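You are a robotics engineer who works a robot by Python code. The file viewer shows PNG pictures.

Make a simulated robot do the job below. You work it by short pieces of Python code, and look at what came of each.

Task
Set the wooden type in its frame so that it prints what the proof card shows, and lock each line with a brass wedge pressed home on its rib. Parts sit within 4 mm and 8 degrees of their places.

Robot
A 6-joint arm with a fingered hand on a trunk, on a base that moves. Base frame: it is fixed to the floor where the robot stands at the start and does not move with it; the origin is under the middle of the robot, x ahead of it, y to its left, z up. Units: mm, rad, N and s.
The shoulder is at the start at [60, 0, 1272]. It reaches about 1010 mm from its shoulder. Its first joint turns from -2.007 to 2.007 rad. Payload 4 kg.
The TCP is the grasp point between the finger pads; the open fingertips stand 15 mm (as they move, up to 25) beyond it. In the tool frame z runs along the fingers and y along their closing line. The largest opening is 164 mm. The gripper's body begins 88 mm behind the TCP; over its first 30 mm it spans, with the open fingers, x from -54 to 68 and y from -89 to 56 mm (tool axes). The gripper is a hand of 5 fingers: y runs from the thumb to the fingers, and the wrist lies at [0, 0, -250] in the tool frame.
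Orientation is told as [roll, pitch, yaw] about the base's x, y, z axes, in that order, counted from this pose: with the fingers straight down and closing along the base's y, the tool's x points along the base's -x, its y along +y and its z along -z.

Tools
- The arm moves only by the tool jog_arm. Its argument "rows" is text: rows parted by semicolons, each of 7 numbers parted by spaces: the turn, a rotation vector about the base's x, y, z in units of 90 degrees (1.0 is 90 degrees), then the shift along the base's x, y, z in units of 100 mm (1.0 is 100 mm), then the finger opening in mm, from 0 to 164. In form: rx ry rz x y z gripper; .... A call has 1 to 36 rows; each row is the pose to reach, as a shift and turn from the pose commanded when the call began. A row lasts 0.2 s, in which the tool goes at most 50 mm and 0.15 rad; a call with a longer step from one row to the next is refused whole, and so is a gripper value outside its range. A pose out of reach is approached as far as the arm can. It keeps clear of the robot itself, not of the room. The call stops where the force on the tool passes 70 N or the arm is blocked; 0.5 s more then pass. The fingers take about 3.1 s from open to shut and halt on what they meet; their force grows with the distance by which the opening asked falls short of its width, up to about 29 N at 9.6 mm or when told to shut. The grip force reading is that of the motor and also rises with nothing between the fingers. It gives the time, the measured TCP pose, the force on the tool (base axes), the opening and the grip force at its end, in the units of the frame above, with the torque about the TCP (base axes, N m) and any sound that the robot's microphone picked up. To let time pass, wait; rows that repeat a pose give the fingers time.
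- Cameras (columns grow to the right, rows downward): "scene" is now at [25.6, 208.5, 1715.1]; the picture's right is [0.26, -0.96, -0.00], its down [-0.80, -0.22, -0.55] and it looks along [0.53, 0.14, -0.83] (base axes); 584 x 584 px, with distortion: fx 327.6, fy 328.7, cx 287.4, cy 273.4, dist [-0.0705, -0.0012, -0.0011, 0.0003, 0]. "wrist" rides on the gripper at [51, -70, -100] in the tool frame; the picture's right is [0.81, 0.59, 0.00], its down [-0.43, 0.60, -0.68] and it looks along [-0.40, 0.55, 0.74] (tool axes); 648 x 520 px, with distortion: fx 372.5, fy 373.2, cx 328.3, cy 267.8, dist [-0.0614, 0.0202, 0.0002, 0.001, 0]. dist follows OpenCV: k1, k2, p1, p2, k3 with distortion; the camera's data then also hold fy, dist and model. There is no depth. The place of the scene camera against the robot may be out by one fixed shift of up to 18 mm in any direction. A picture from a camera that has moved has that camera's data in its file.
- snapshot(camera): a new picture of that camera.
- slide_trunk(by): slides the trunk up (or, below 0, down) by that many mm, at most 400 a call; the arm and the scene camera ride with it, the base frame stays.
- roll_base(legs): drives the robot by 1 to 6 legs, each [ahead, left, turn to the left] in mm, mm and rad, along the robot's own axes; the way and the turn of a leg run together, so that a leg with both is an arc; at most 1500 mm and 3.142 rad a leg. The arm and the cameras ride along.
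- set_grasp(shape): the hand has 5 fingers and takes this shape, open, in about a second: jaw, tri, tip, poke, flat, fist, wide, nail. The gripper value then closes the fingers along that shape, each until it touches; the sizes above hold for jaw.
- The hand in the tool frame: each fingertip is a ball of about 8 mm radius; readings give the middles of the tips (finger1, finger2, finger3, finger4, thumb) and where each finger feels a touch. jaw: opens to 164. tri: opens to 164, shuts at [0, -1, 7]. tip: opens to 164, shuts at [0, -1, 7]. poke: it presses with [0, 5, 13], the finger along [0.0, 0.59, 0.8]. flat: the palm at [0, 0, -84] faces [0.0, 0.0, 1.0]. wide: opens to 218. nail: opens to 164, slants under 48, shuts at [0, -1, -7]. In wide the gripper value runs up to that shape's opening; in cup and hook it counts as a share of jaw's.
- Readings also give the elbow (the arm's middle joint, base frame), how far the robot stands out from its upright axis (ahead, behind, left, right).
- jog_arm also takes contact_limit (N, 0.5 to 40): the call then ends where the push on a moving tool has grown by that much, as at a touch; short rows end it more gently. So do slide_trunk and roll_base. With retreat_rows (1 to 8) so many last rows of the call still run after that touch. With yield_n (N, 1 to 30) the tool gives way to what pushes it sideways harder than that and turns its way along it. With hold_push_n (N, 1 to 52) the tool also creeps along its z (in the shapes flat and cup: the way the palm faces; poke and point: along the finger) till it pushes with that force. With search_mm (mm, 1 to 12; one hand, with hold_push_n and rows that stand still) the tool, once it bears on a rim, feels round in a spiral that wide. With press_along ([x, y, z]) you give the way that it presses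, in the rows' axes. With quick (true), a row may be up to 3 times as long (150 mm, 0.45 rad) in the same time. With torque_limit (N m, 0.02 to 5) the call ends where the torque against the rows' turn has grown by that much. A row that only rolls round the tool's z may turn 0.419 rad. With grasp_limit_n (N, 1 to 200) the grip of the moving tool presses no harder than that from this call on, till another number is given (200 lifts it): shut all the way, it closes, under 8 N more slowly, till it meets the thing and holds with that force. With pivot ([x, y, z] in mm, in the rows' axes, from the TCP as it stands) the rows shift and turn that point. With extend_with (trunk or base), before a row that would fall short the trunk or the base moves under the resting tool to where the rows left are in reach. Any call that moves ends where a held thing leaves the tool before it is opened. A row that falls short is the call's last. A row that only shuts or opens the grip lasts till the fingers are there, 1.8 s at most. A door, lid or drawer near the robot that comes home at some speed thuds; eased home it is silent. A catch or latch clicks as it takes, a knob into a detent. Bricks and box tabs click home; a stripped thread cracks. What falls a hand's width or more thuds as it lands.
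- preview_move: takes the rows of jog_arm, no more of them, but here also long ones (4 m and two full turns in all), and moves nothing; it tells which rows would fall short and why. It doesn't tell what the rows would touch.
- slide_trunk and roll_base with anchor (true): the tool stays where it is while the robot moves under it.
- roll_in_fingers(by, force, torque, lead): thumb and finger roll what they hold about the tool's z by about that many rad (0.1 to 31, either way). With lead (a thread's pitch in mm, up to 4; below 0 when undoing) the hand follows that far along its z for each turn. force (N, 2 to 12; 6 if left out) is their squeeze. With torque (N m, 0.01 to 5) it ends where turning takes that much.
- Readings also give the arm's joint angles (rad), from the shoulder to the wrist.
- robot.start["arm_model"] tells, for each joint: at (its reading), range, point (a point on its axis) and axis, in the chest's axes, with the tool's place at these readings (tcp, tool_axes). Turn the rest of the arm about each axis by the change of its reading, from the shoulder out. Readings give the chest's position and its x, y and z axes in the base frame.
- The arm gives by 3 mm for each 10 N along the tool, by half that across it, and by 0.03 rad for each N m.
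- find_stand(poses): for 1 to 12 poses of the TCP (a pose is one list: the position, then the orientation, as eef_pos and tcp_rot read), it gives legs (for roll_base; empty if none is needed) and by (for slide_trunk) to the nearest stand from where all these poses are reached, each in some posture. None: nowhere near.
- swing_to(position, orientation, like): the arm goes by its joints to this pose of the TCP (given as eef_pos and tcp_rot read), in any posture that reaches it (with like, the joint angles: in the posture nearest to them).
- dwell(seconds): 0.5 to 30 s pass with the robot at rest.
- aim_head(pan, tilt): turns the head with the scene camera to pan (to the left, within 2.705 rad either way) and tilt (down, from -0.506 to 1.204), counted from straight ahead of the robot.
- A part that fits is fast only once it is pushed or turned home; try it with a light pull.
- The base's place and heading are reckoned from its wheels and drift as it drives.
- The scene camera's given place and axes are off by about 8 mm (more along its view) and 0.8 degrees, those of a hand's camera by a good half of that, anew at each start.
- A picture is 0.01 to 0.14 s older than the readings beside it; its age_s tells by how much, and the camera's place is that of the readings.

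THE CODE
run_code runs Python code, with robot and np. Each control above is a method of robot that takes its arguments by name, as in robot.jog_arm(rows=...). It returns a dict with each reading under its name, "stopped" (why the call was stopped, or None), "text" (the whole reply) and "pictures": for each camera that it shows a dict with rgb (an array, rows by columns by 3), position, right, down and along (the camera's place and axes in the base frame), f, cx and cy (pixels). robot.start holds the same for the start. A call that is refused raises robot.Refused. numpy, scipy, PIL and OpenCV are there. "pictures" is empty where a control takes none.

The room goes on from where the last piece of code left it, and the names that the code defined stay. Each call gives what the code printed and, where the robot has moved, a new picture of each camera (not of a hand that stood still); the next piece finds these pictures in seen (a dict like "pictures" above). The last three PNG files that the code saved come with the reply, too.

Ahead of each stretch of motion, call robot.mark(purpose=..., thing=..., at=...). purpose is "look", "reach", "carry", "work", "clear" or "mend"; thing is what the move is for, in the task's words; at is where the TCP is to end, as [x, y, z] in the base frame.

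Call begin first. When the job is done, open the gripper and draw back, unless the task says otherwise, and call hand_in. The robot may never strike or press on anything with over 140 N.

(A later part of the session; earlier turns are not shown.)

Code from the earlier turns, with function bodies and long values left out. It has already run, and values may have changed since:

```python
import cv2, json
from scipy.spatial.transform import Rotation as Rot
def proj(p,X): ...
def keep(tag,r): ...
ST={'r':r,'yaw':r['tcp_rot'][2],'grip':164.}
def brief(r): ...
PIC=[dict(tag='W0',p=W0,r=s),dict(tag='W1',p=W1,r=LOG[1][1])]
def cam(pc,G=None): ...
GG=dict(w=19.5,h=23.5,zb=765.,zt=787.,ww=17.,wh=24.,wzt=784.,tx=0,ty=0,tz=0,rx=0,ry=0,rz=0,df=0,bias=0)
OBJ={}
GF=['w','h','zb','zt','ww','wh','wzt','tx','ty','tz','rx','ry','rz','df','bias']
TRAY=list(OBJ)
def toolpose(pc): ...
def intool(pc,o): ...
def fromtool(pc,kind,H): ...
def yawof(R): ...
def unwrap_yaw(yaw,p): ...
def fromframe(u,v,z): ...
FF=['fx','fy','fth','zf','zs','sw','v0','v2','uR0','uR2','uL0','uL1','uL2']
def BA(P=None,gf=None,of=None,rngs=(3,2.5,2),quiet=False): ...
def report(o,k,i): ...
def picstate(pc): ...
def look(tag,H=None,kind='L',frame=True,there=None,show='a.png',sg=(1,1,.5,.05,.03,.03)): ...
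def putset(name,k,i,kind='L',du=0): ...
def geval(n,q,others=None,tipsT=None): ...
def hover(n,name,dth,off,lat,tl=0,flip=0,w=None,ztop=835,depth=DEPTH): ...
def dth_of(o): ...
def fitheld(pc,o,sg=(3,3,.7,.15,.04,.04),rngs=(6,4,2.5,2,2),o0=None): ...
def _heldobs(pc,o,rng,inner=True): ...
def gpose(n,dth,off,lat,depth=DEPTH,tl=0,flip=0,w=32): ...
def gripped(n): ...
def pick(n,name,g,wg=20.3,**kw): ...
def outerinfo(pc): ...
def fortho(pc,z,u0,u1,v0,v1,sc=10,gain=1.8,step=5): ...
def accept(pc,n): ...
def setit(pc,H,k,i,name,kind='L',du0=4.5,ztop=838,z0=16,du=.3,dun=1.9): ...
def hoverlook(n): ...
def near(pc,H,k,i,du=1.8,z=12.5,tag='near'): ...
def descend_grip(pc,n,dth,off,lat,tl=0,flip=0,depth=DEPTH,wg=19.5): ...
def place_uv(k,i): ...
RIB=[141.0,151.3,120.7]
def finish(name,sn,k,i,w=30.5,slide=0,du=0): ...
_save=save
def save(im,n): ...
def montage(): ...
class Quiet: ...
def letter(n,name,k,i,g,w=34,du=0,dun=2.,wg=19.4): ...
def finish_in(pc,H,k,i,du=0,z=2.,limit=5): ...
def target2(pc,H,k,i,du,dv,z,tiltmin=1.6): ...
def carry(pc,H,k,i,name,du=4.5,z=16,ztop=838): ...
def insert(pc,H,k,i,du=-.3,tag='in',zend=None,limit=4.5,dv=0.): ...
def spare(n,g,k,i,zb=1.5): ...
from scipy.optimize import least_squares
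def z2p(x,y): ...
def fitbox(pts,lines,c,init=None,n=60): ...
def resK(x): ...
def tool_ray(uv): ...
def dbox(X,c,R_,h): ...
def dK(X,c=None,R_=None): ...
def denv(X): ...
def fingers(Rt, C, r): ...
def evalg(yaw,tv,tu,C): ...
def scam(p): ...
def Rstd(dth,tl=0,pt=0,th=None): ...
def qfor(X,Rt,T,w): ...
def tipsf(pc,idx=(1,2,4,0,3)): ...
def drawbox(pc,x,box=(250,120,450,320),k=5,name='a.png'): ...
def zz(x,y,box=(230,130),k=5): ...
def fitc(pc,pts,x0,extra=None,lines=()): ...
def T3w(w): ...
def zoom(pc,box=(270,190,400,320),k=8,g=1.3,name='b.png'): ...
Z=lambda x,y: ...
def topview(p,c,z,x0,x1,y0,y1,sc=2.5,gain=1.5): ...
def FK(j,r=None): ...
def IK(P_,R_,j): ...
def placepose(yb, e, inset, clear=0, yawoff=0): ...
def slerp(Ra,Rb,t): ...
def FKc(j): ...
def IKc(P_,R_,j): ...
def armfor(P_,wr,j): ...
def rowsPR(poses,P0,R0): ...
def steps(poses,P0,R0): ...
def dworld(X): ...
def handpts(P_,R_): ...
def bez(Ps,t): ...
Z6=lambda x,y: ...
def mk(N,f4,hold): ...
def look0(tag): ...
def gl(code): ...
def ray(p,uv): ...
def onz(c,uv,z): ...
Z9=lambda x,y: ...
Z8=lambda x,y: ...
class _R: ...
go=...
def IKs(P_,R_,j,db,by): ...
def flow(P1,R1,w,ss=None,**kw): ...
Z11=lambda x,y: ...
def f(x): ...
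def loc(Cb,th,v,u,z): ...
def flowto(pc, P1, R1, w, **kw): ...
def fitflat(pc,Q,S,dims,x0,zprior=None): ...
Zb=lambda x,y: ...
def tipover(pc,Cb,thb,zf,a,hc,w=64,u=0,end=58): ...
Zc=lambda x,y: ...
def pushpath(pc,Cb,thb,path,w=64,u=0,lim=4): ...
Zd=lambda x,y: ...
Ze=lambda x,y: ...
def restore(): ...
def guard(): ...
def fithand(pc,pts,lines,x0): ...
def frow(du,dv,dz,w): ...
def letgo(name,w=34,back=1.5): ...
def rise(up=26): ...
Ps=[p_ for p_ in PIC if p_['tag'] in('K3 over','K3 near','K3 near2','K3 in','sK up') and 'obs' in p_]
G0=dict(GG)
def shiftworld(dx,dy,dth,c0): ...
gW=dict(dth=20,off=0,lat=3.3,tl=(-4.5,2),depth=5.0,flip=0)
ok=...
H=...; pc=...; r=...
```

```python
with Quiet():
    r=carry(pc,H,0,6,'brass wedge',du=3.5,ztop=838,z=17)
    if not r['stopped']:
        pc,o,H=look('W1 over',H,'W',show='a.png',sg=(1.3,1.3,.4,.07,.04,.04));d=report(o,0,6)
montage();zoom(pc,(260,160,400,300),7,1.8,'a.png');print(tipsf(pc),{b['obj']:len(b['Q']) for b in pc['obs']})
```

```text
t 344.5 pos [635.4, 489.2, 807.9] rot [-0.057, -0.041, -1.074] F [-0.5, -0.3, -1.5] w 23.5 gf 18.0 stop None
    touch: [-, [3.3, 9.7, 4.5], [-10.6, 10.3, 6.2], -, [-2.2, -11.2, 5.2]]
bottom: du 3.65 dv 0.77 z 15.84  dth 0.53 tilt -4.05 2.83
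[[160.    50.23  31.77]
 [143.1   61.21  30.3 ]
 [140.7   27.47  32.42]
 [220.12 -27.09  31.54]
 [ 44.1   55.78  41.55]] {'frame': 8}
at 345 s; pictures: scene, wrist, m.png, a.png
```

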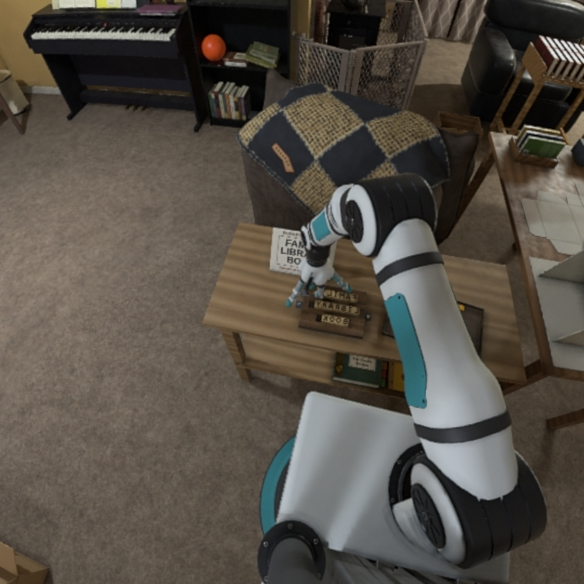

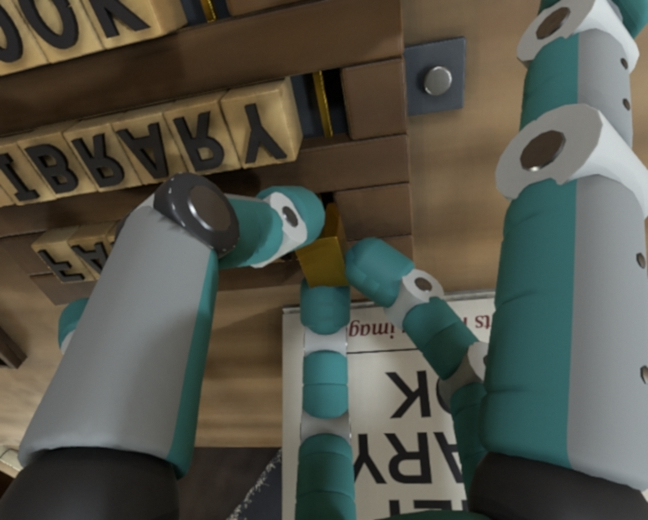

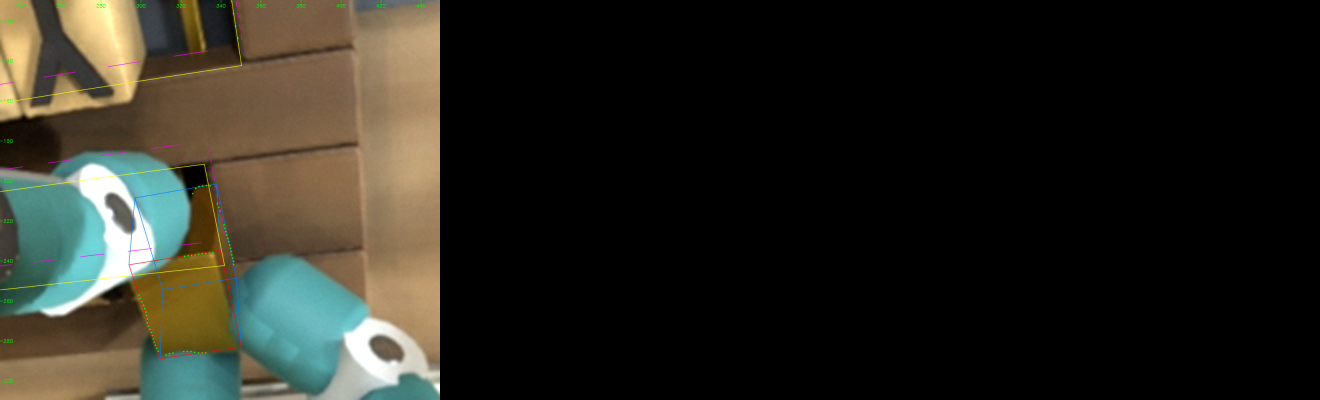

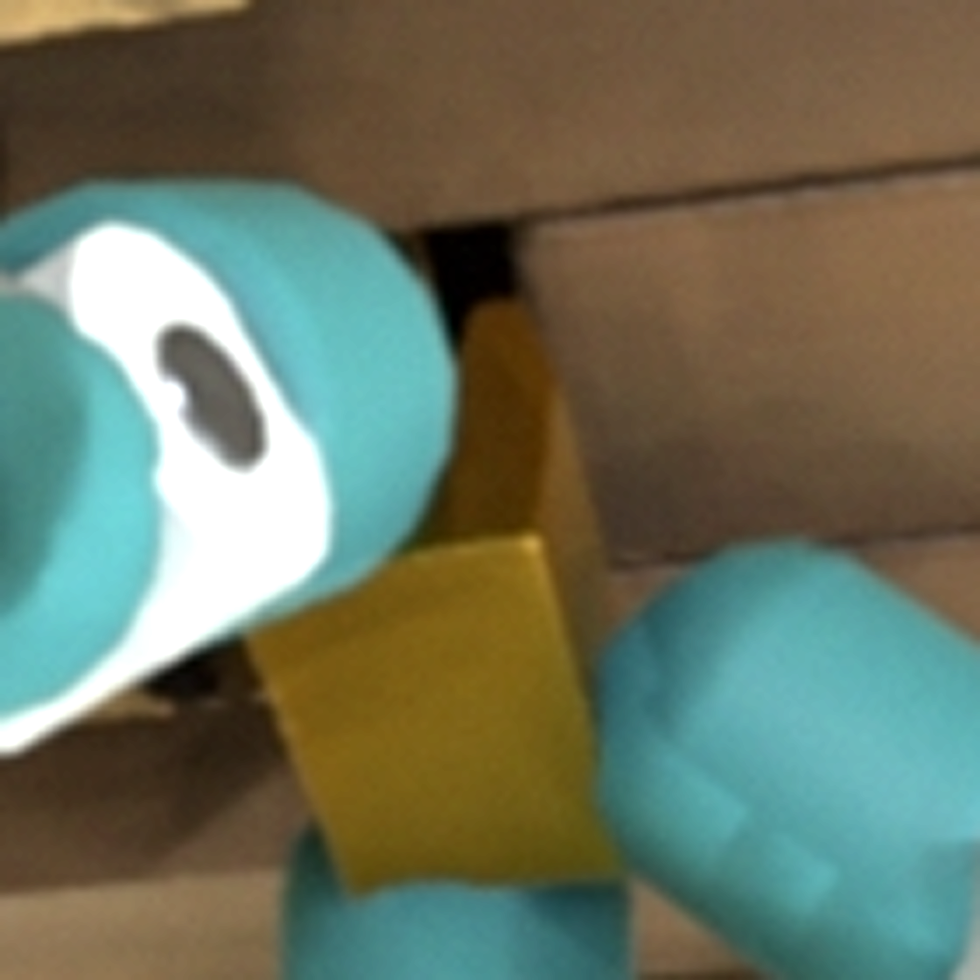

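```python
pch=[p_ for p_ in PIC if p_['tag']=='W1 hover'][-1];ch_=cam(pch)
def WP(name,D):
    # name: n/f (near/far), l/r, t/c/b (top, top of taper, foot); axes v,u,z from the foot's middle
    w_,h_,H_,b_,c_=D;sv=-1 if name[0]=='n' else 1;su=1 if name[1]=='l' else -1
    return np.array([sv*h_/2,su*(b_ if name[2]=='b' else w_/2),{'t':H_,'c':c_,'b':0}[name[2]]])
def wres(c,p,R_,D,pts,lines):
    out=[]
    for nm,uv in pts: out+=list(proj(c,(p+R_@WP(nm,D))[None])[0]-uv)
    for n1,n2,uv in lines:
        a_,b_=proj(c,p+np.array([WP(n1,D),WP(n2,D)])@R_.T);t=(b_-a_)/np.linalg.norm(b_-a_);out.append(t[0]*(uv-a_)[1]-t[1]*(uv-a_)[0])
    return np.array(out)
pts=[(n_,Z9(*q_)) for n_,q_ in dict(nlt=(558,361),flt=(684,800),frt=(361,867),nlc=(574,210),nlb=(531,152),nrb=(321,199),flc=(691,648)).items()]
lines=[('nrt','frt',Z9(220,485)),('nrt','nlt',Z9(245,431)),('nrb','nrc',Z9(256,277))]
def fW(x): return np.r_[wres(ch_,np.r_[x[:2],GG['zb']],Rot.from_euler('z',x[2]).as_matrix(),x[3:],pts,lines)/.5,(x[5]-20.5)/.4,(x[4]-24.1)/.3]
sW=least_squares(fW,[695.6,144.6,.06,16.1,24.2,20.5,5.5,6]);print(sW.x,sW.fun.round(1));DW=sW.x[3:]
def fitwedge(pc,pts,lines,Hg,sg=(2,2,.7,.08,.08,.1),show=(260,160,400,300)):
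    c=cam(pc);P_,R_=toolpose(pc);p0=P_+R_@Hg[0];Rg=R_@Hg[1]
    f=lambda x: np.r_[wres(c,p0+x[:3],Rot.from_rotvec(x[3:]).as_matrix()@Rg,DW,pts,lines)/.5,x/sg]
    s_=least_squares(f,np.zeros(6));p=p0+s_.x[:3];Rw=Rot.from_rotvec(s_.x[3:]).as_matrix()@Rg
    print('res',s_.fun.round(1));Hn=(R_.T@(p-P_),R_.T@Rw)
    print('tips (v,u,z)',((P_+np.array(pc['r']['fingertips'])@R_.T-p)@Rw)[[1,2,4]].ravel())
    if show: drawwedge(pc,Hn,show)
    return Hn
def drawwedge(pc,Hn,box=(260,160,400,300),k=7,name='b.png'):
    c=cam(pc);P_,R_=toolpose(pc);p=P_+R_@Hn[0];Rw=R_@Hn[1]
    im=np.clip(cv2.resize(pc['p']['rgb'][box[1]:box[3],box[0]:box[2]],None,fx=k,fy=k,interpolation=cv2.INTER_CUBIC)*1.8,0,255).astype(np.uint8)
    pr=lambda X_: tuple(((proj(c,np.array([X_]))[0]-box[:2]+.5)*k).astype(int))
    for a_,b_ in 'nlt-flt flt-frt frt-nrt nrt-nlt nlt-nlc nlc-nlb nlb-nrb nrb-nrc nrc-nrt nlc-flc flc-flt'.replace('-',' ').split().__iter__().__class__ and [e_.split('-') for e_ in 'nlt-flt flt-frt frt-nrt nrt-nlt nlt-nlc nlc-nlb nlb-nrb nrb-nrc nrc-nrt nlc-flc flc-flt'.split()]:
        cv2.line(im,pr(p+Rw@WP(a_,DW)),pr(p+Rw@WP(b_,DW)),(255,0,0),1)
    for kk,(vc,uL) in enumerate(((GG['v0'],GG['uL0']),(0,GG['uL1']),(GG['v2'],GG['uL2']))):
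        Q_=[(uL-30,vc-12.65),(uL,vc-12.65),(uL,vc+12.65),(uL-30,vc+12.65)]
        for a_,b_ in zip(Q_[:-1],Q_[1:]): cv2.line(im,pr(fromframe(*a_,9.65)),pr(fromframe(*b_,9.65)),(255,255,0),1)
        cv2.line(im,pr(fromframe(RIB[kk],vc-12,3)),pr(fromframe(RIB[kk],vc+12,3)),(255,0,255),1)
    _save(im,name)
Z7=lambda x,y: zz(x,y,(260,160),7)
Hg=gH=None
pg=[p_ for p_ in PIC if p_['tag']=='W1 grip'][-1];Hg=intool(pg,pg['held'])
pts=[(n_,Z7(*q_)) for n_,q_ in dict(nlt=(541,535),flt=(621,881),frt=(349,898),nlc=(557,378),nlb=(519,296)).items()]
lines=[('nrt','frt',Z7(244,638)),('nrt','nlt',Z7(412,552)),('nlc','flc',Z7(600,530))]
H=fitwedge(pc,pts,lines,Hg);o=fromtool(pc,'W',H);d=report(o,0,6)
_save(np.hstack([fortho(pc,9.65,115,185,-20,62,sc=9,gain=1.8),fortho(pc,3,115,185,-20,62,sc=9,gain=1.8)]),'a.png')
```

```text
[695.4  144.96   0.09  15.95  24.22  20.64   5.25   7.44] [-0.1  0.7  0.5  1.4  0.3 -1.4  0.2  1.3 -0.7  0.1 -0.7 -0.1  0.8 -0.9  0.6  0.7 -0.7  0.4  0.4]
res [-1.1  0.8  1.3 -0.9 -1.1  0.3  0.5 -0.8  0.3  0.9  1.3  0.2 -1.2 -0.3  0.4  0.7  0.5  0.7 -0.1]
tips (v,u,z) [  5.68  14.1   14.89  16.22  -3.14  14.81 -17.63  -4.53  15.11]
bottom: du 5.42 dv 0.11 z 16.58  dth 1.62 tilt 2.40 3.41
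at 345 s; pictures: b.png, a.png
```

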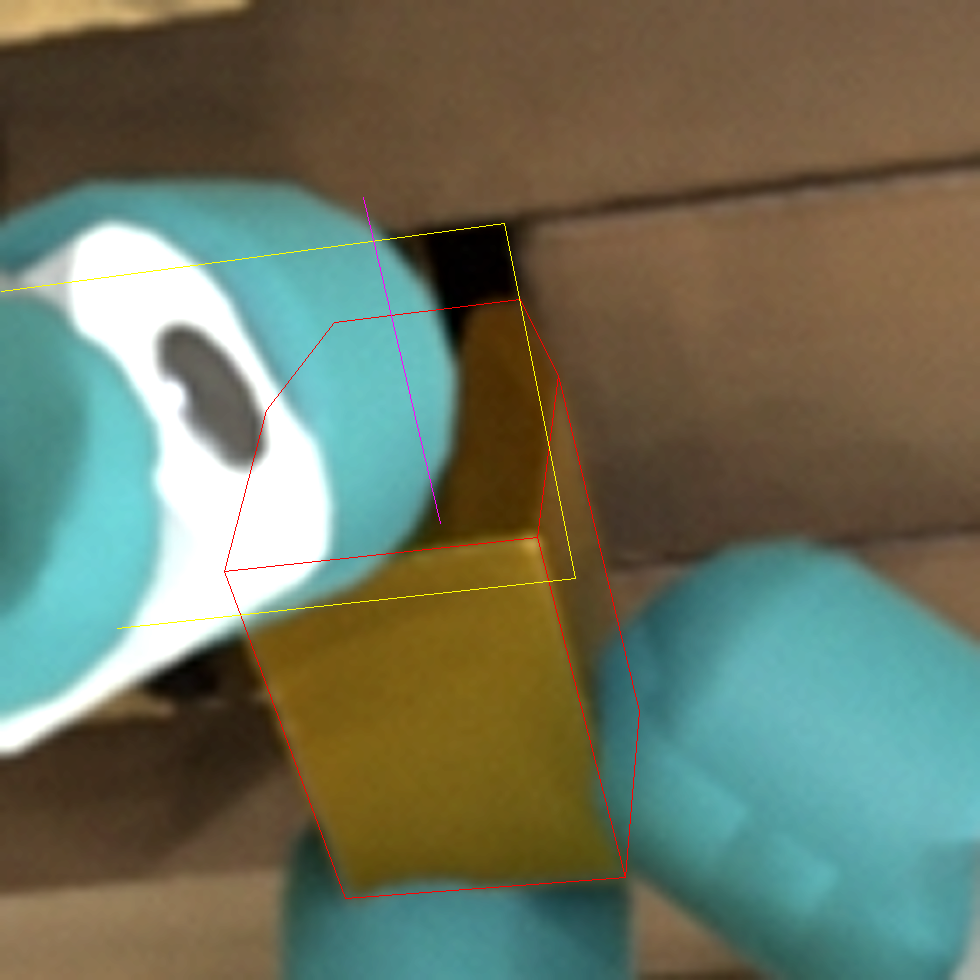

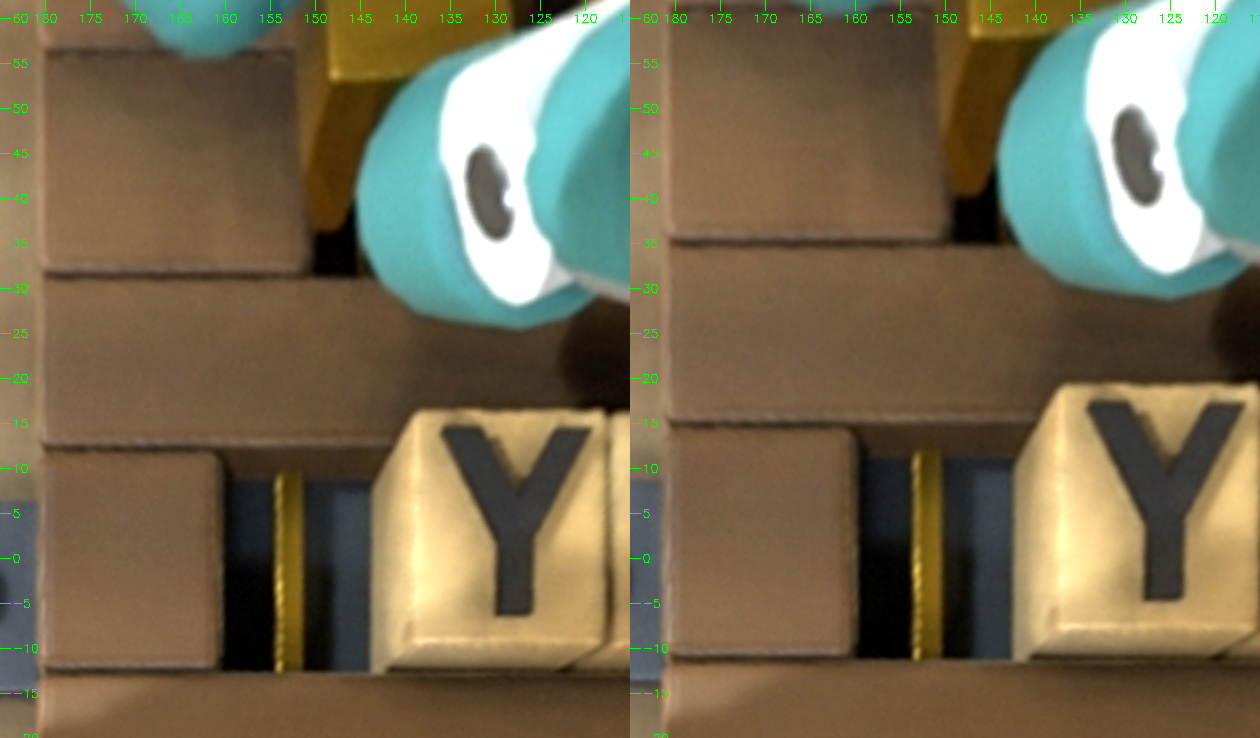

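```python
RIB=[GG['uL0']-8.35,GG['uL1']-8.35,GG['uL2']-8.35]
def wtarget(pc,H,k,du,dv,z,lev=1.):
    q0=picstate(pc);P_,R_=toolpose(pc);o=fromtool(pc,'W',H);u,v=place_uv(k,9);tl=np.array([o['rx'],o['ry'],0])*lev
    Rn=Rot.from_euler('z',(GG['fth']-o['th']+np.pi/2)%np.pi-np.pi/2).as_matrix()@Rot.from_rotvec(-tl).as_matrix()@R_
    Pn=fromframe(u+du,v+dv,z)-Rn@H[0];e=yawof(Rn);return q0,np.r_[Pn,e[0],e[1],unwrap_yaw(e[2],Pn),ST['grip']]
with Quiet():
    q0,q1=wtarget(pc,H,0,.6,.15,12.2,.85);m_=q0+(q1-q0)*.7;m_[2]=q0[2]+(q1[2]-q0[2])*.4
    r=go([q0+(m_-q0)*.5,m_,q1,q1],q0,'W1 near',contact_limit=3)
    pc,obs=look('W1 near')
pc['held']=o=fromtool(pc,'W',H);d=report(o,0,6);print(pc['e'],tipsf(pc));drawwedge(pc,H);zoom(pc,(260,160,400,300),7,1.9,'a.png')
```

```text
t 345.8 pos [634.2, 486.0, 805.2] rot [-0.026, -0.096, -1.103] F [0.6, -0.3, -1.0] w 24.1 gf 20.1 stop None
    touch: [-, [3.6, 11.0, 4.7], [-9.4, 10.2, 6.2], -, [-1.8, -10.8, 5.2]]
bottom: du 0.83 dv -0.25 z 14.24  dth 0.08 tilt 0.52 0.31
[-0.73  0.05 -0.07  0.    0.   -0.  ] [[156.49  49.46  29.23]
 [139.87  59.74  28.48]
 [137.83  26.17  29.39]
 [218.56 -26.04  22.83]
 [ 40.93  51.26  43.44]]
at 346 s; pictures: scene, wrist, b.png, a.png
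```

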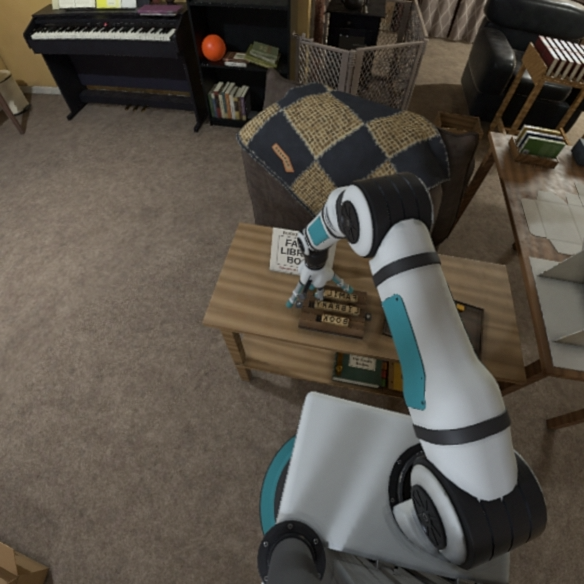

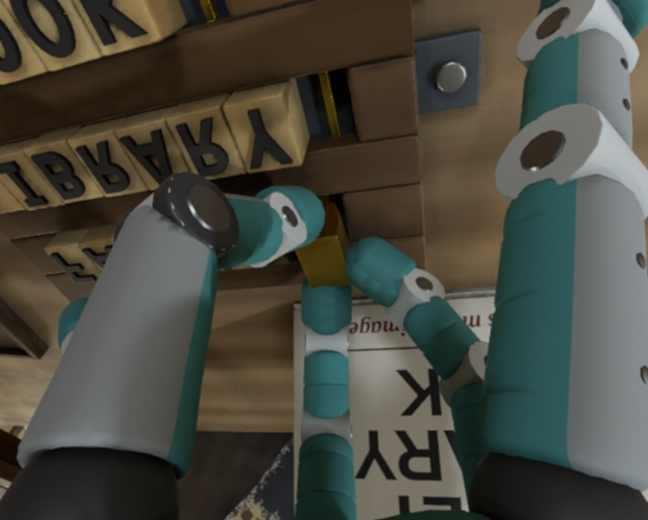

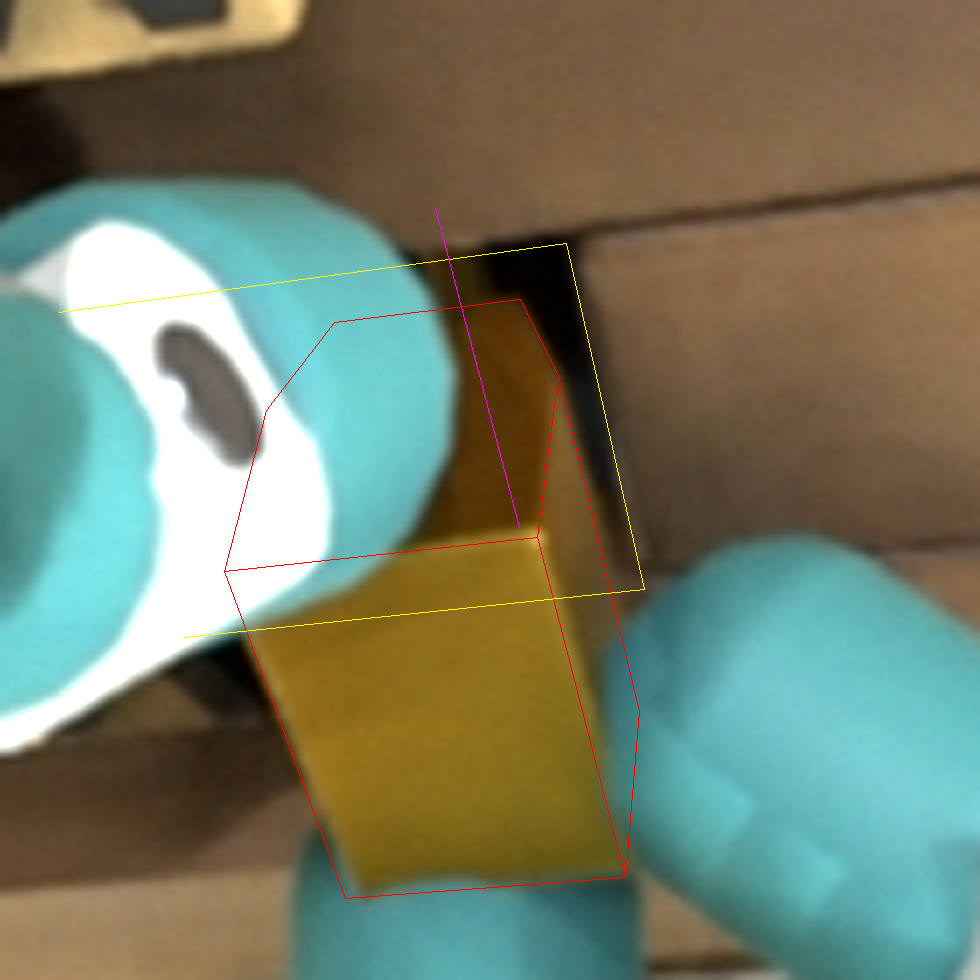

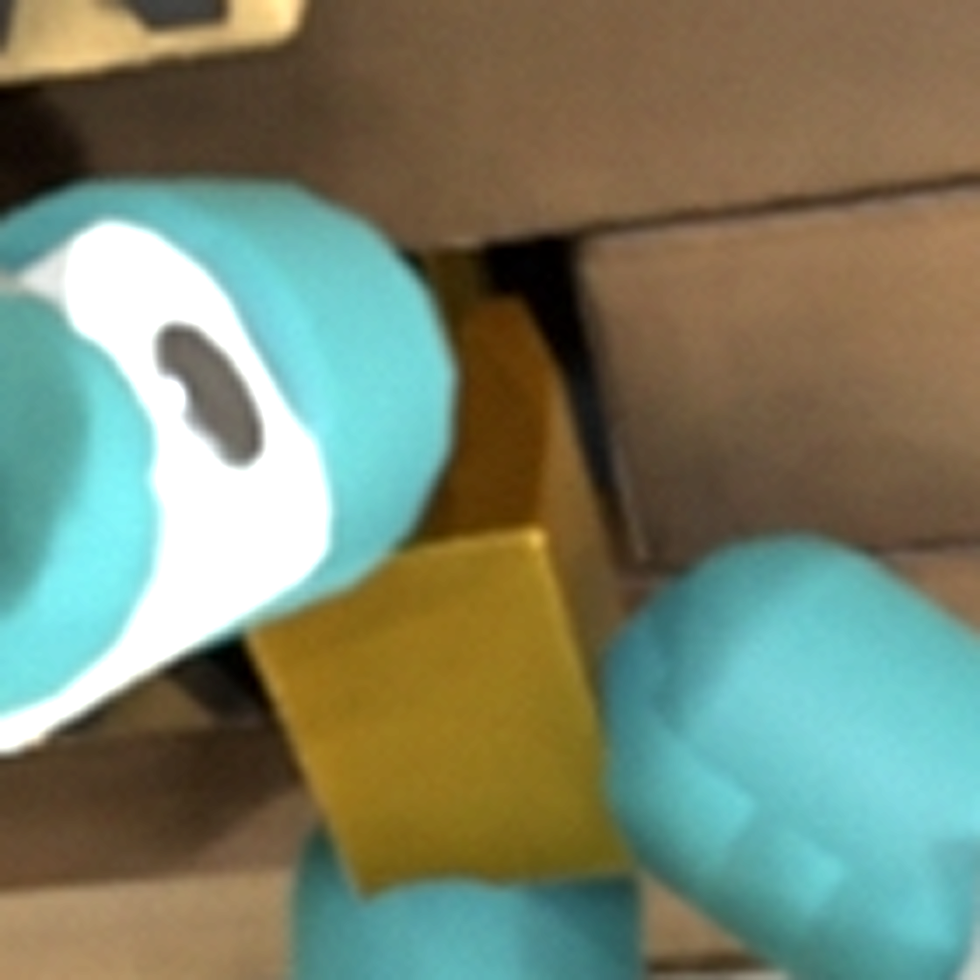

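```python
with Quiet():
    r=robot.jog_arm(rows='; '.join([frow(-.2,-.3,-3,17),frow(-.3,-.4,-6.5,17),frow(-.3,-.4,-10.6,17)]),contact_limit=4.5);ST['r']=r;keep('W1 in',r);brief(r)
    pc,obs=look('W1 in')
pc['held']=o=fromtool(pc,'W',H);d=report(o,0,6);print(tipsf(pc));drawwedge(pc,H)
```

```text
t 346.9 pos [634.6, 487.2, 794.2] rot [-0.026, -0.098, -1.103] F [0.5, -0.6, 0.6] w 24.0 gf 20.5 stop None
    touch: [-, [2.9, 10.8, 4.6], [-9.9, 11.4, 5.5], -, [-2.9, -11.5, 5.3]]
bottom: du 1.00 dv -0.09 z 2.99  dth 0.10 tilt 0.40 0.20
[[156.45  48.82  17.88]
 [139.12  59.97  17.26]
 [138.02  26.31  18.12]
 [218.72 -25.92  11.3 ]
 [ 41.15  51.41  32.42]]
at 347 s; pictures: scene, wrist, b.png
```

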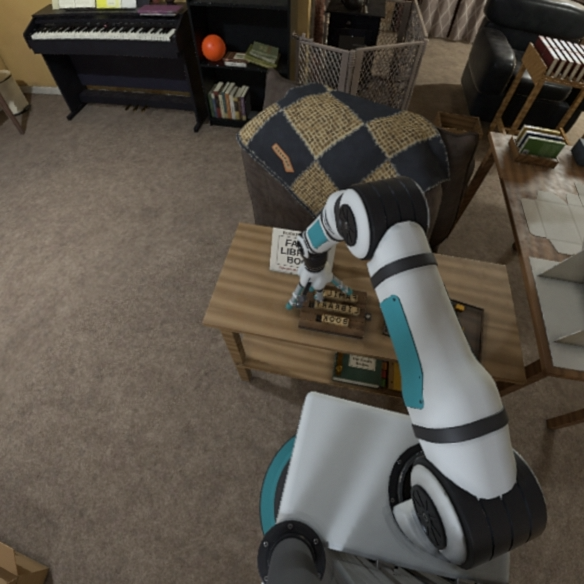

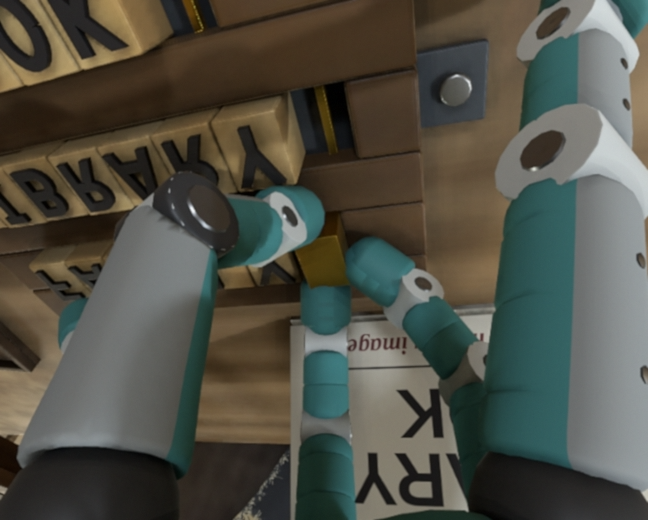

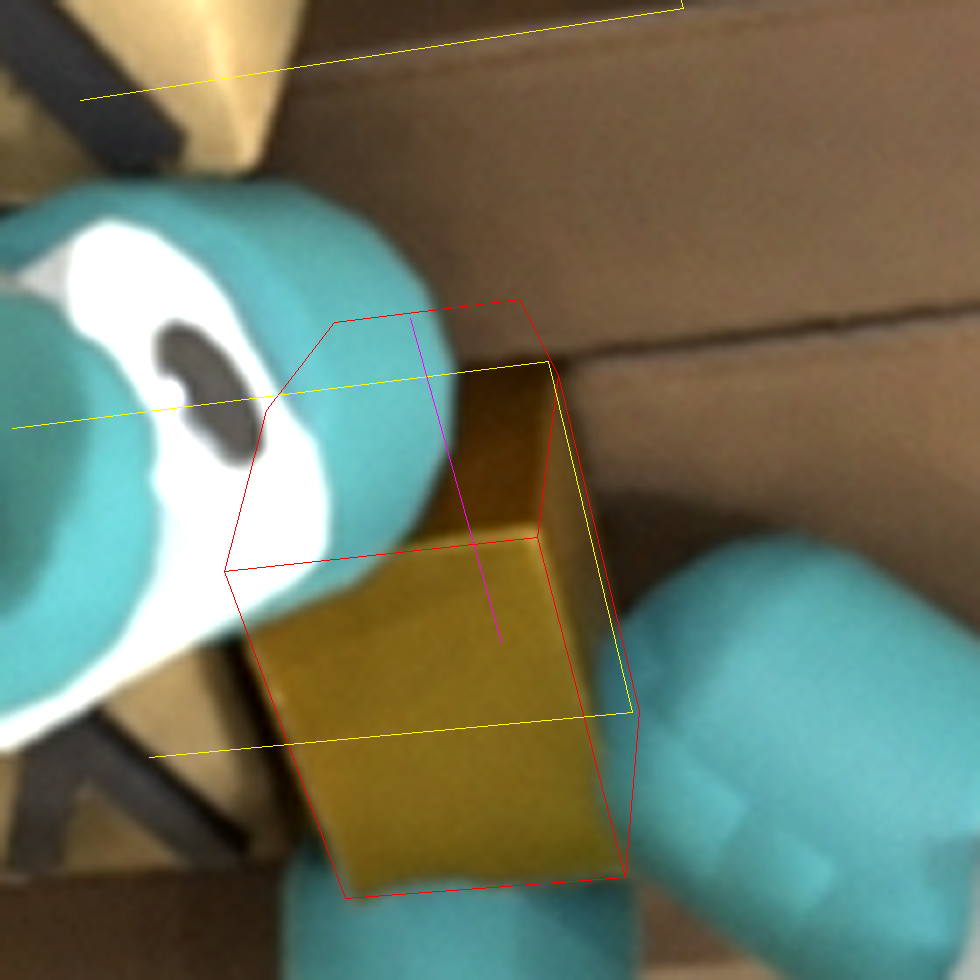

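```python
with Quiet():
    r=letgo('brass wedge',w=34,back=-1.2)
print(r['fingertips'],r['text'].split('\n')[-2:])
pc=look0('W1 open');zoom(pc,(240,160,400,300),6,1.8,'a.png')
```

```text
t 348.4 pos [635.0, 487.3, 795.2] rot [-0.026, -0.096, -1.103] F [0.0, -0.9, 0.3] w 34.6 gf 0.0 stop None
[[102.0, -32.8, -1.1], [12.0, 18.1, 5.5], [-14.8, 20.0, 6.0], [-97.2, -31.1, 1.4], [-0.2, -23.5, 4.9]] ['chest axes: [[1.0, -0.004, -0.0018], [0.004, 1.0, -0.0021], [0.0018, 0.0021, 1.0]]', 'head pan, tilt: [0.265, 0.984]']
at 348 s; pictures: scene, wrist, a.png
```

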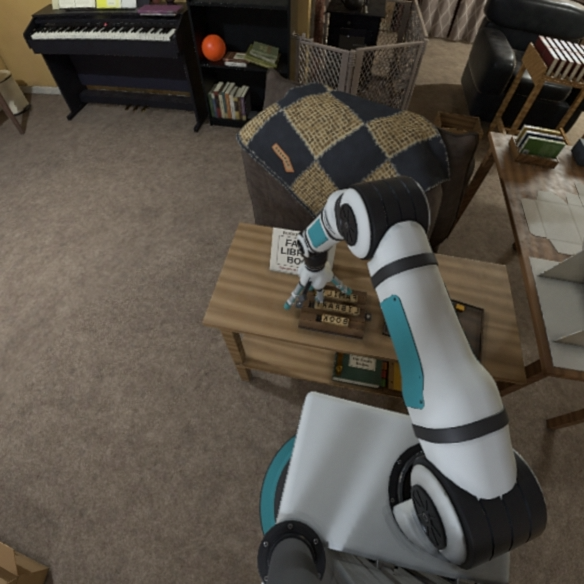

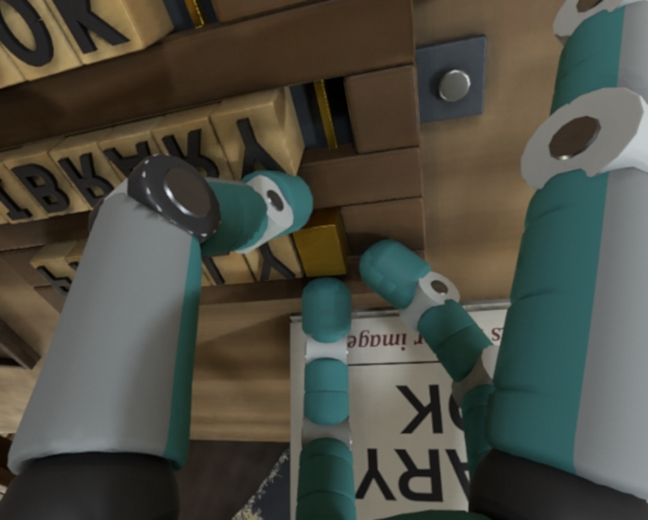

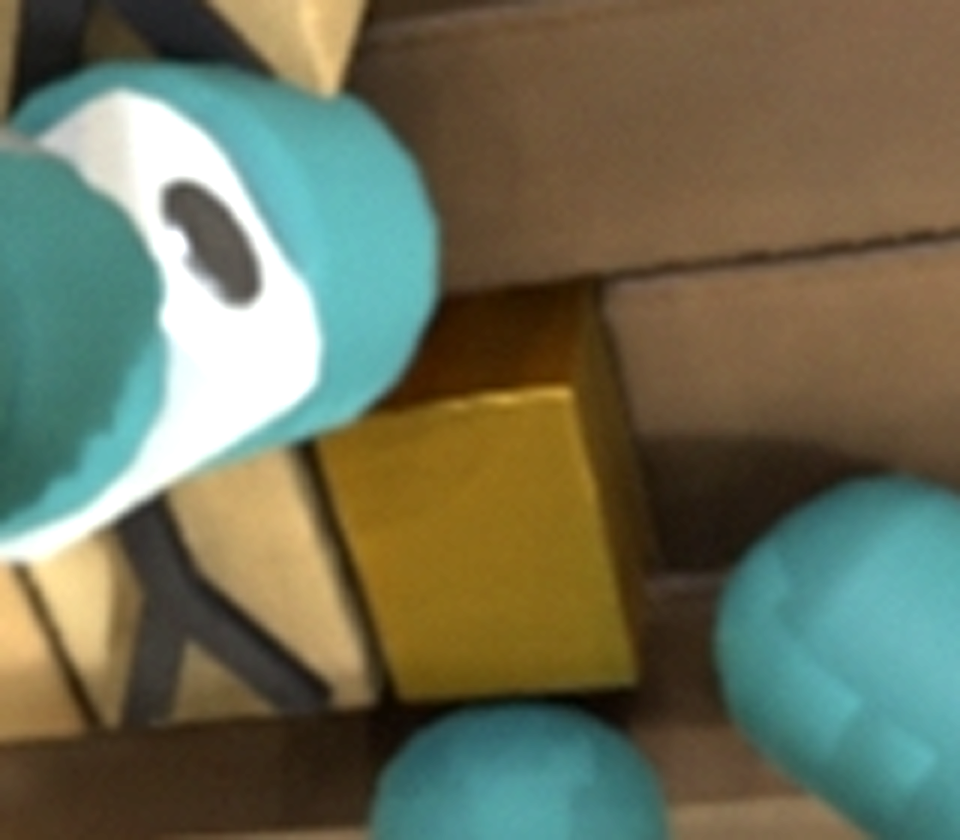

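```python
putset('sW0',0,6,kind='W');guard()
gW=dict(dth=20,off=0,lat=3.8,tl=(-4.5,1),depth=4.4,flip=0)
with Quiet():
    pc,ok=hover('W2','brass wedge',**gW,w=35,ztop=840)
    if ok:
        r=descend_grip(pc,'W2',wg=17.0,**gW)
        if not r['stopped']: pc,o,H=gripped('W2')
montage();print(ok,r['fingertips'],H[0],tipsf(pc)[:,2]+GG['zs']-GG['zb']);drawwedge(pc,H)
```

```text
t 352.2 pos [695.2, 23.6, 810.3] rot [-0.046, -0.066, 0.191] F [-0.4, 0.1, 0.7] w 35.1 gf 0.0 stop None
residuals {'W2': 0.13, 'W3': 0.19}
own fit shift 0.15 -0.10 -4.3 86
with real tips (array([8.42, 5.5 , 4.96]), {}, {}, 779.8, 793.5)
t 353.6 pos [693.1, 24.7, 790.7] rot [-0.043, -0.063, 0.163] F [0.0, -0.4, -0.1] w 35.1 gf 0.0 stop None
t 354.9 pos [693.1, 24.8, 790.5] rot [-0.045, -0.062, 0.161] F [-1.1, 0.0, -0.4] w 25.1 gf 16.4 stop None
    touch: [-, [3.5, 8.6, 4.1], [-10.2, 10.4, 6.1], -, [-2.2, -12.2, 5.6]]
tips (v,u,z) [  9.03  16.35  19.12  18.22  -1.86  17.14 -15.02  -1.05  18.63] moved -0.8 -1.2 2.3
True [[104.6, -34.5, -2.6], [9.1, 11.5, 2.6], [-10.9, 14.7, 5.7], [-100.2, -33.4, -0.1], [0.1, -16.7, 4.9]] [-2.4  -1.28 23.06] [19.32 17.33 18.81 20.6  30.72]
at 355 s; pictures: scene, wrist, m.png, b.png
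```

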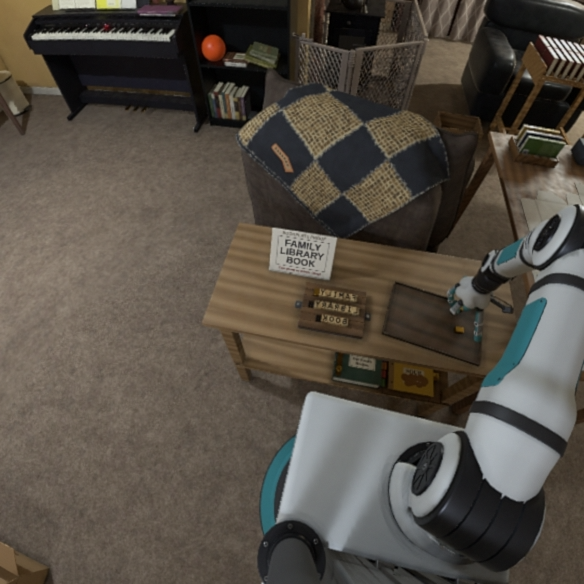

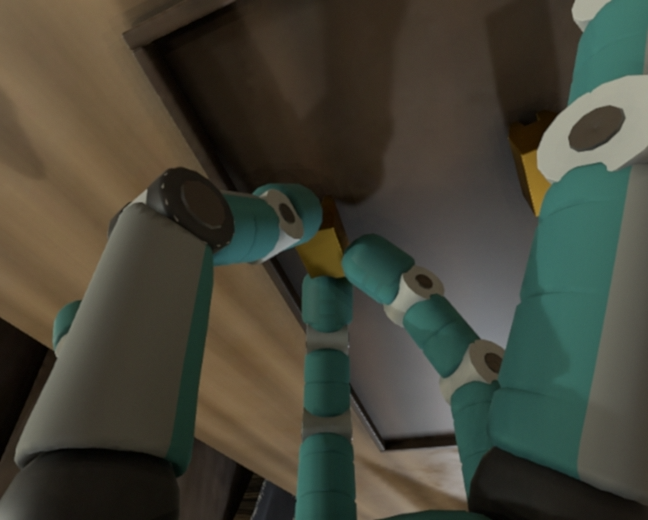

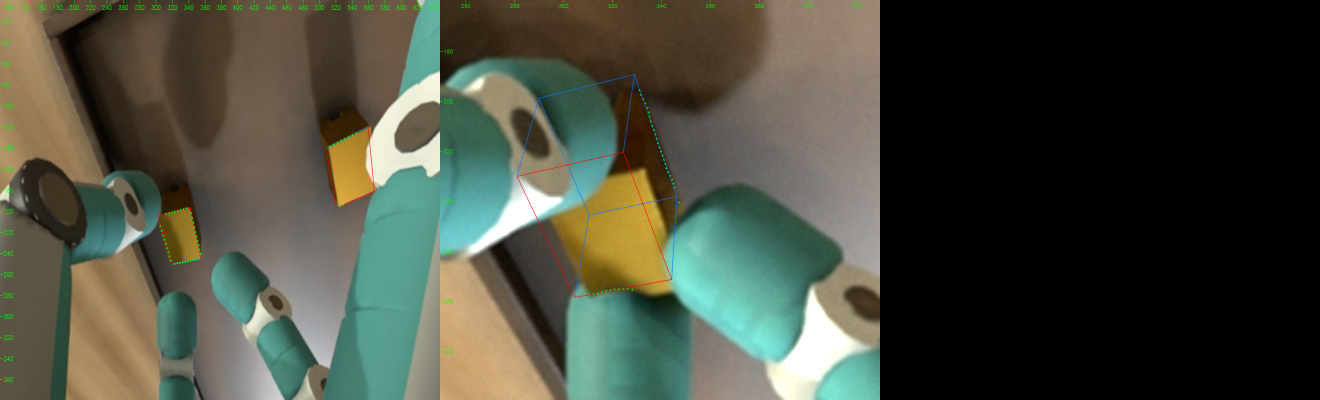

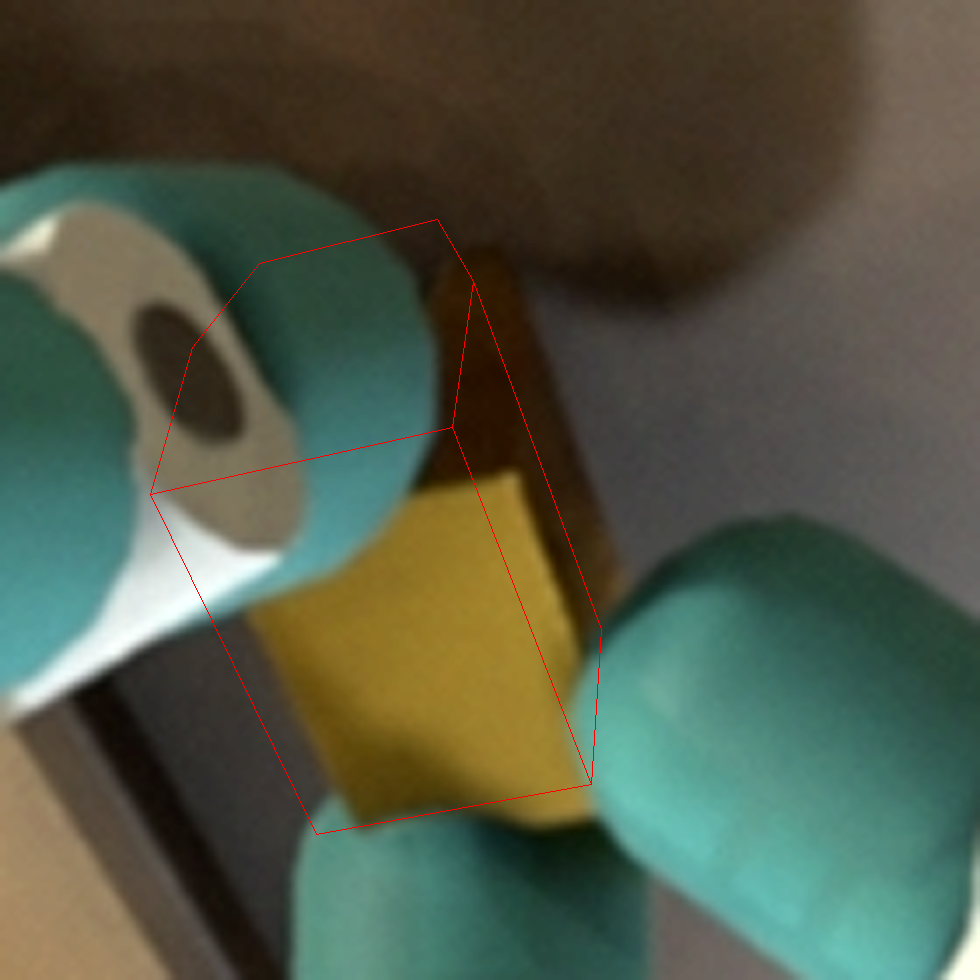

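```python
import inspect
print(DW, OBJ['W2'], OBJ['W3'], TRAY, gW)
zoom(pc,(260,160,400,300),7,1.8,'a.png')
drawwedge(pc,H)
_save(pc['p']['rgb'],'c.png')
```

```text
[15.95 24.22 20.64  5.25  7.44] {'kind': 'W', 'x': np.float64(698.0924168190004), 'y': np.float64(24.400375914570354), 'th': np.float64(1.3791984200970187)} {'kind': 'W', 'x': np.float64(618.9536874967337), 'y': np.float64(26.249240537843264), 'th': np.float64(-1.5204246278915192)} ['W3'] {'dth': 20, 'off': 0, 'lat': 3.8, 'tl': (-4.5, 1), 'depth': 4.4, 'flip': 0}
at 355 s; pictures: a.png, b.png, c.png
```

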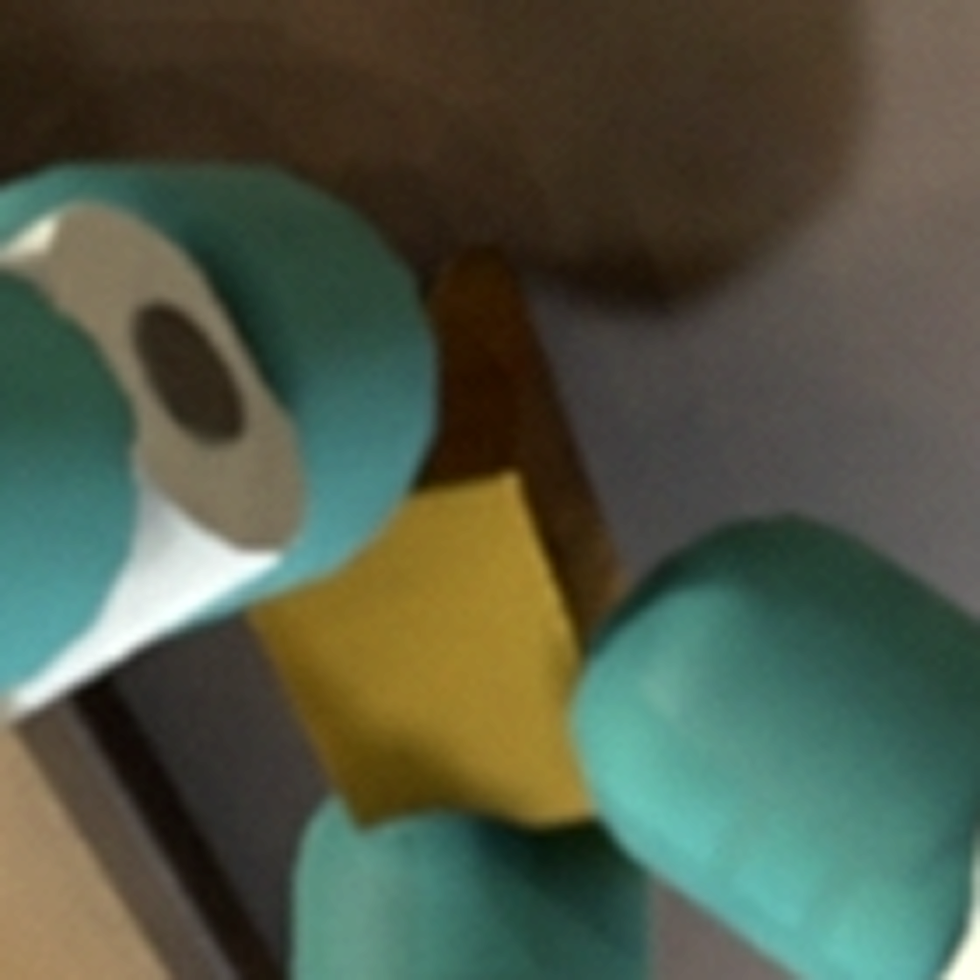

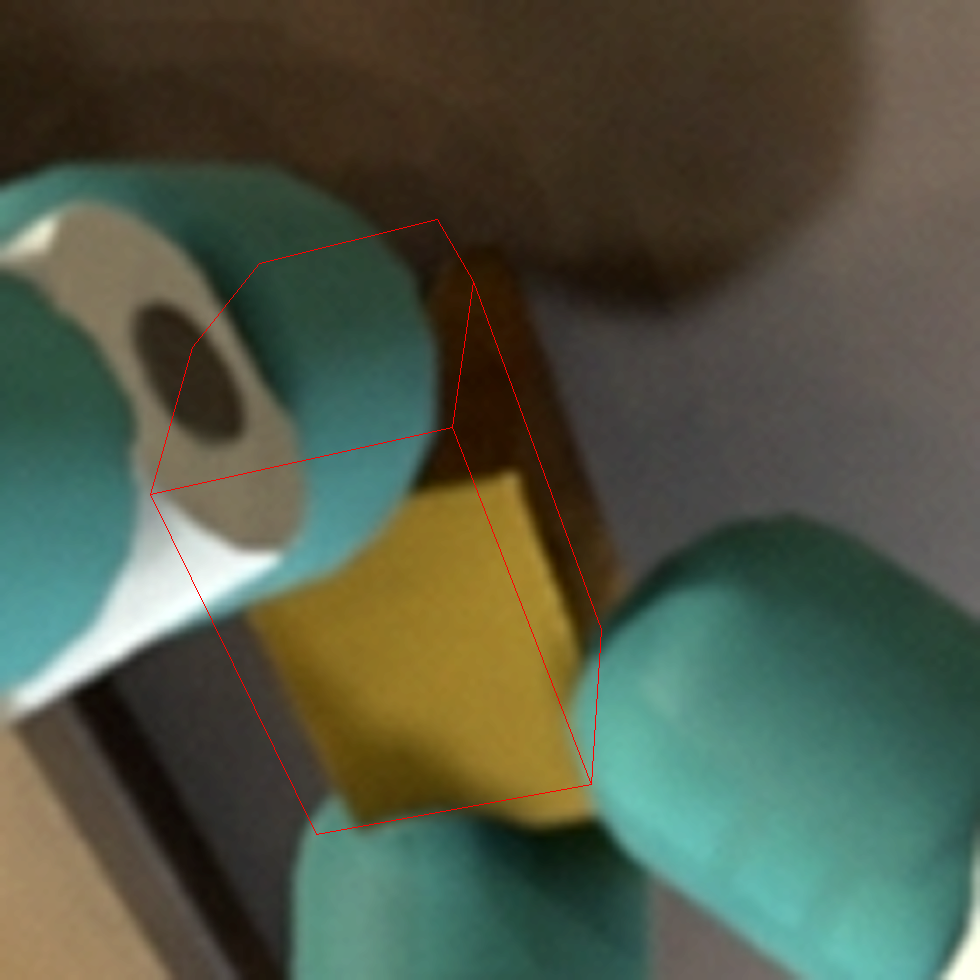

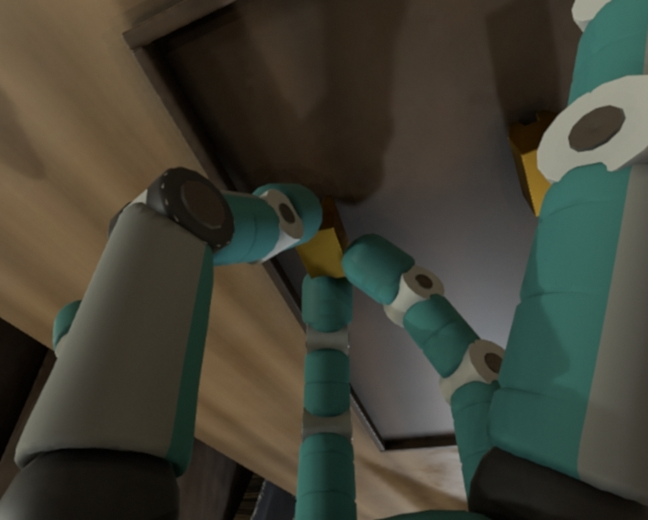

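```python
pts=[('nlt',Z7(517,471)),('frt',Z7(357,828)),('nlb',Z7(497,246))]
lines=[('nrt','frt',Z7(245,615)),('nrt','nlt',Z7(412,491)),('nlc','flc',Z7(600,520)),('nlt','flt',Z7(575,640)),('frt','flt',Z7(380,823))]
H2=fitwedge(pc,pts,lines,H,sg=(4,4,.5,.04,.04,.2))
o=fromtool(pc,'W',H2);print(o);print(pc['r']['fingertips'],pc['r'].get('touch'), pc['r']['text'][-600:])
```

```text
res [-0.5  0.8 -1.2  1.8 -0.  -3.2  2.4  0.4  0.2 -1.  -2.3 -0.5  0.4 -2.  -1.7  1.1 -0.3]
tips (v,u,z) [  5.42  15.03  20.12  15.61  -2.73  19.43 -17.65  -3.6   18.51]
{'kind': 'W', 'x': np.float64(695.2484698810867), 'y': np.float64(24.931978012199327), 'dz': np.float64(-0.8171183321049966), 'th': np.float64(1.3689922776234151), 'rx': np.float64(-0.06508469925801823), 'ry': np.float64(0.04576321047099495)}
[[104.6, -34.5, -2.6], [9.1, 11.5, 2.6], [-10.9, 14.7, 5.7], [-100.2, -33.4, -0.1], [0.1, -16.7, 4.9]] [None, [3.5, 8.6, 4.1], [-10.2, 10.4, 6.1], None, [-2.2, -12.2, 5.6]] [[104.6, -34.5, -2.6], [9.1, 11.5, 2.6], [-10.9, 14.7, 5.7], [-100.2, -33.4, -0.1], [0.1, -16.7, 4.9]]
touch: [-, [3.5, 8.6, 4.1], [-10.2, 10.4, 6.1], -, [-2.2, -12.2, 5.6]]
joint angles: [0.339, 1.169, 0.0, 1.443, -0.017, 0.45, -2.059]
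elbow: [450.6, 110.9, 1371.1]
joints allow a turn about the tool's z of: [5.061, -0.873]
trunk travel left (down, up): [-797.0, 193.0]
robot x, y, heading: [69.1, 229.0, -0.002]
stands out: [741.0, 335.0, 320.0, 319.0]
chest position: [72.5, 229.4, 1269.7]
chest axes: [[1.0, -0.004, -0.0021], [0.004, 1.0, 0.0], [0.0021, 0.0, 1.0]]
head pan, tilt: [0.265, 0.984]
at 355 s; pictures: b.png
```

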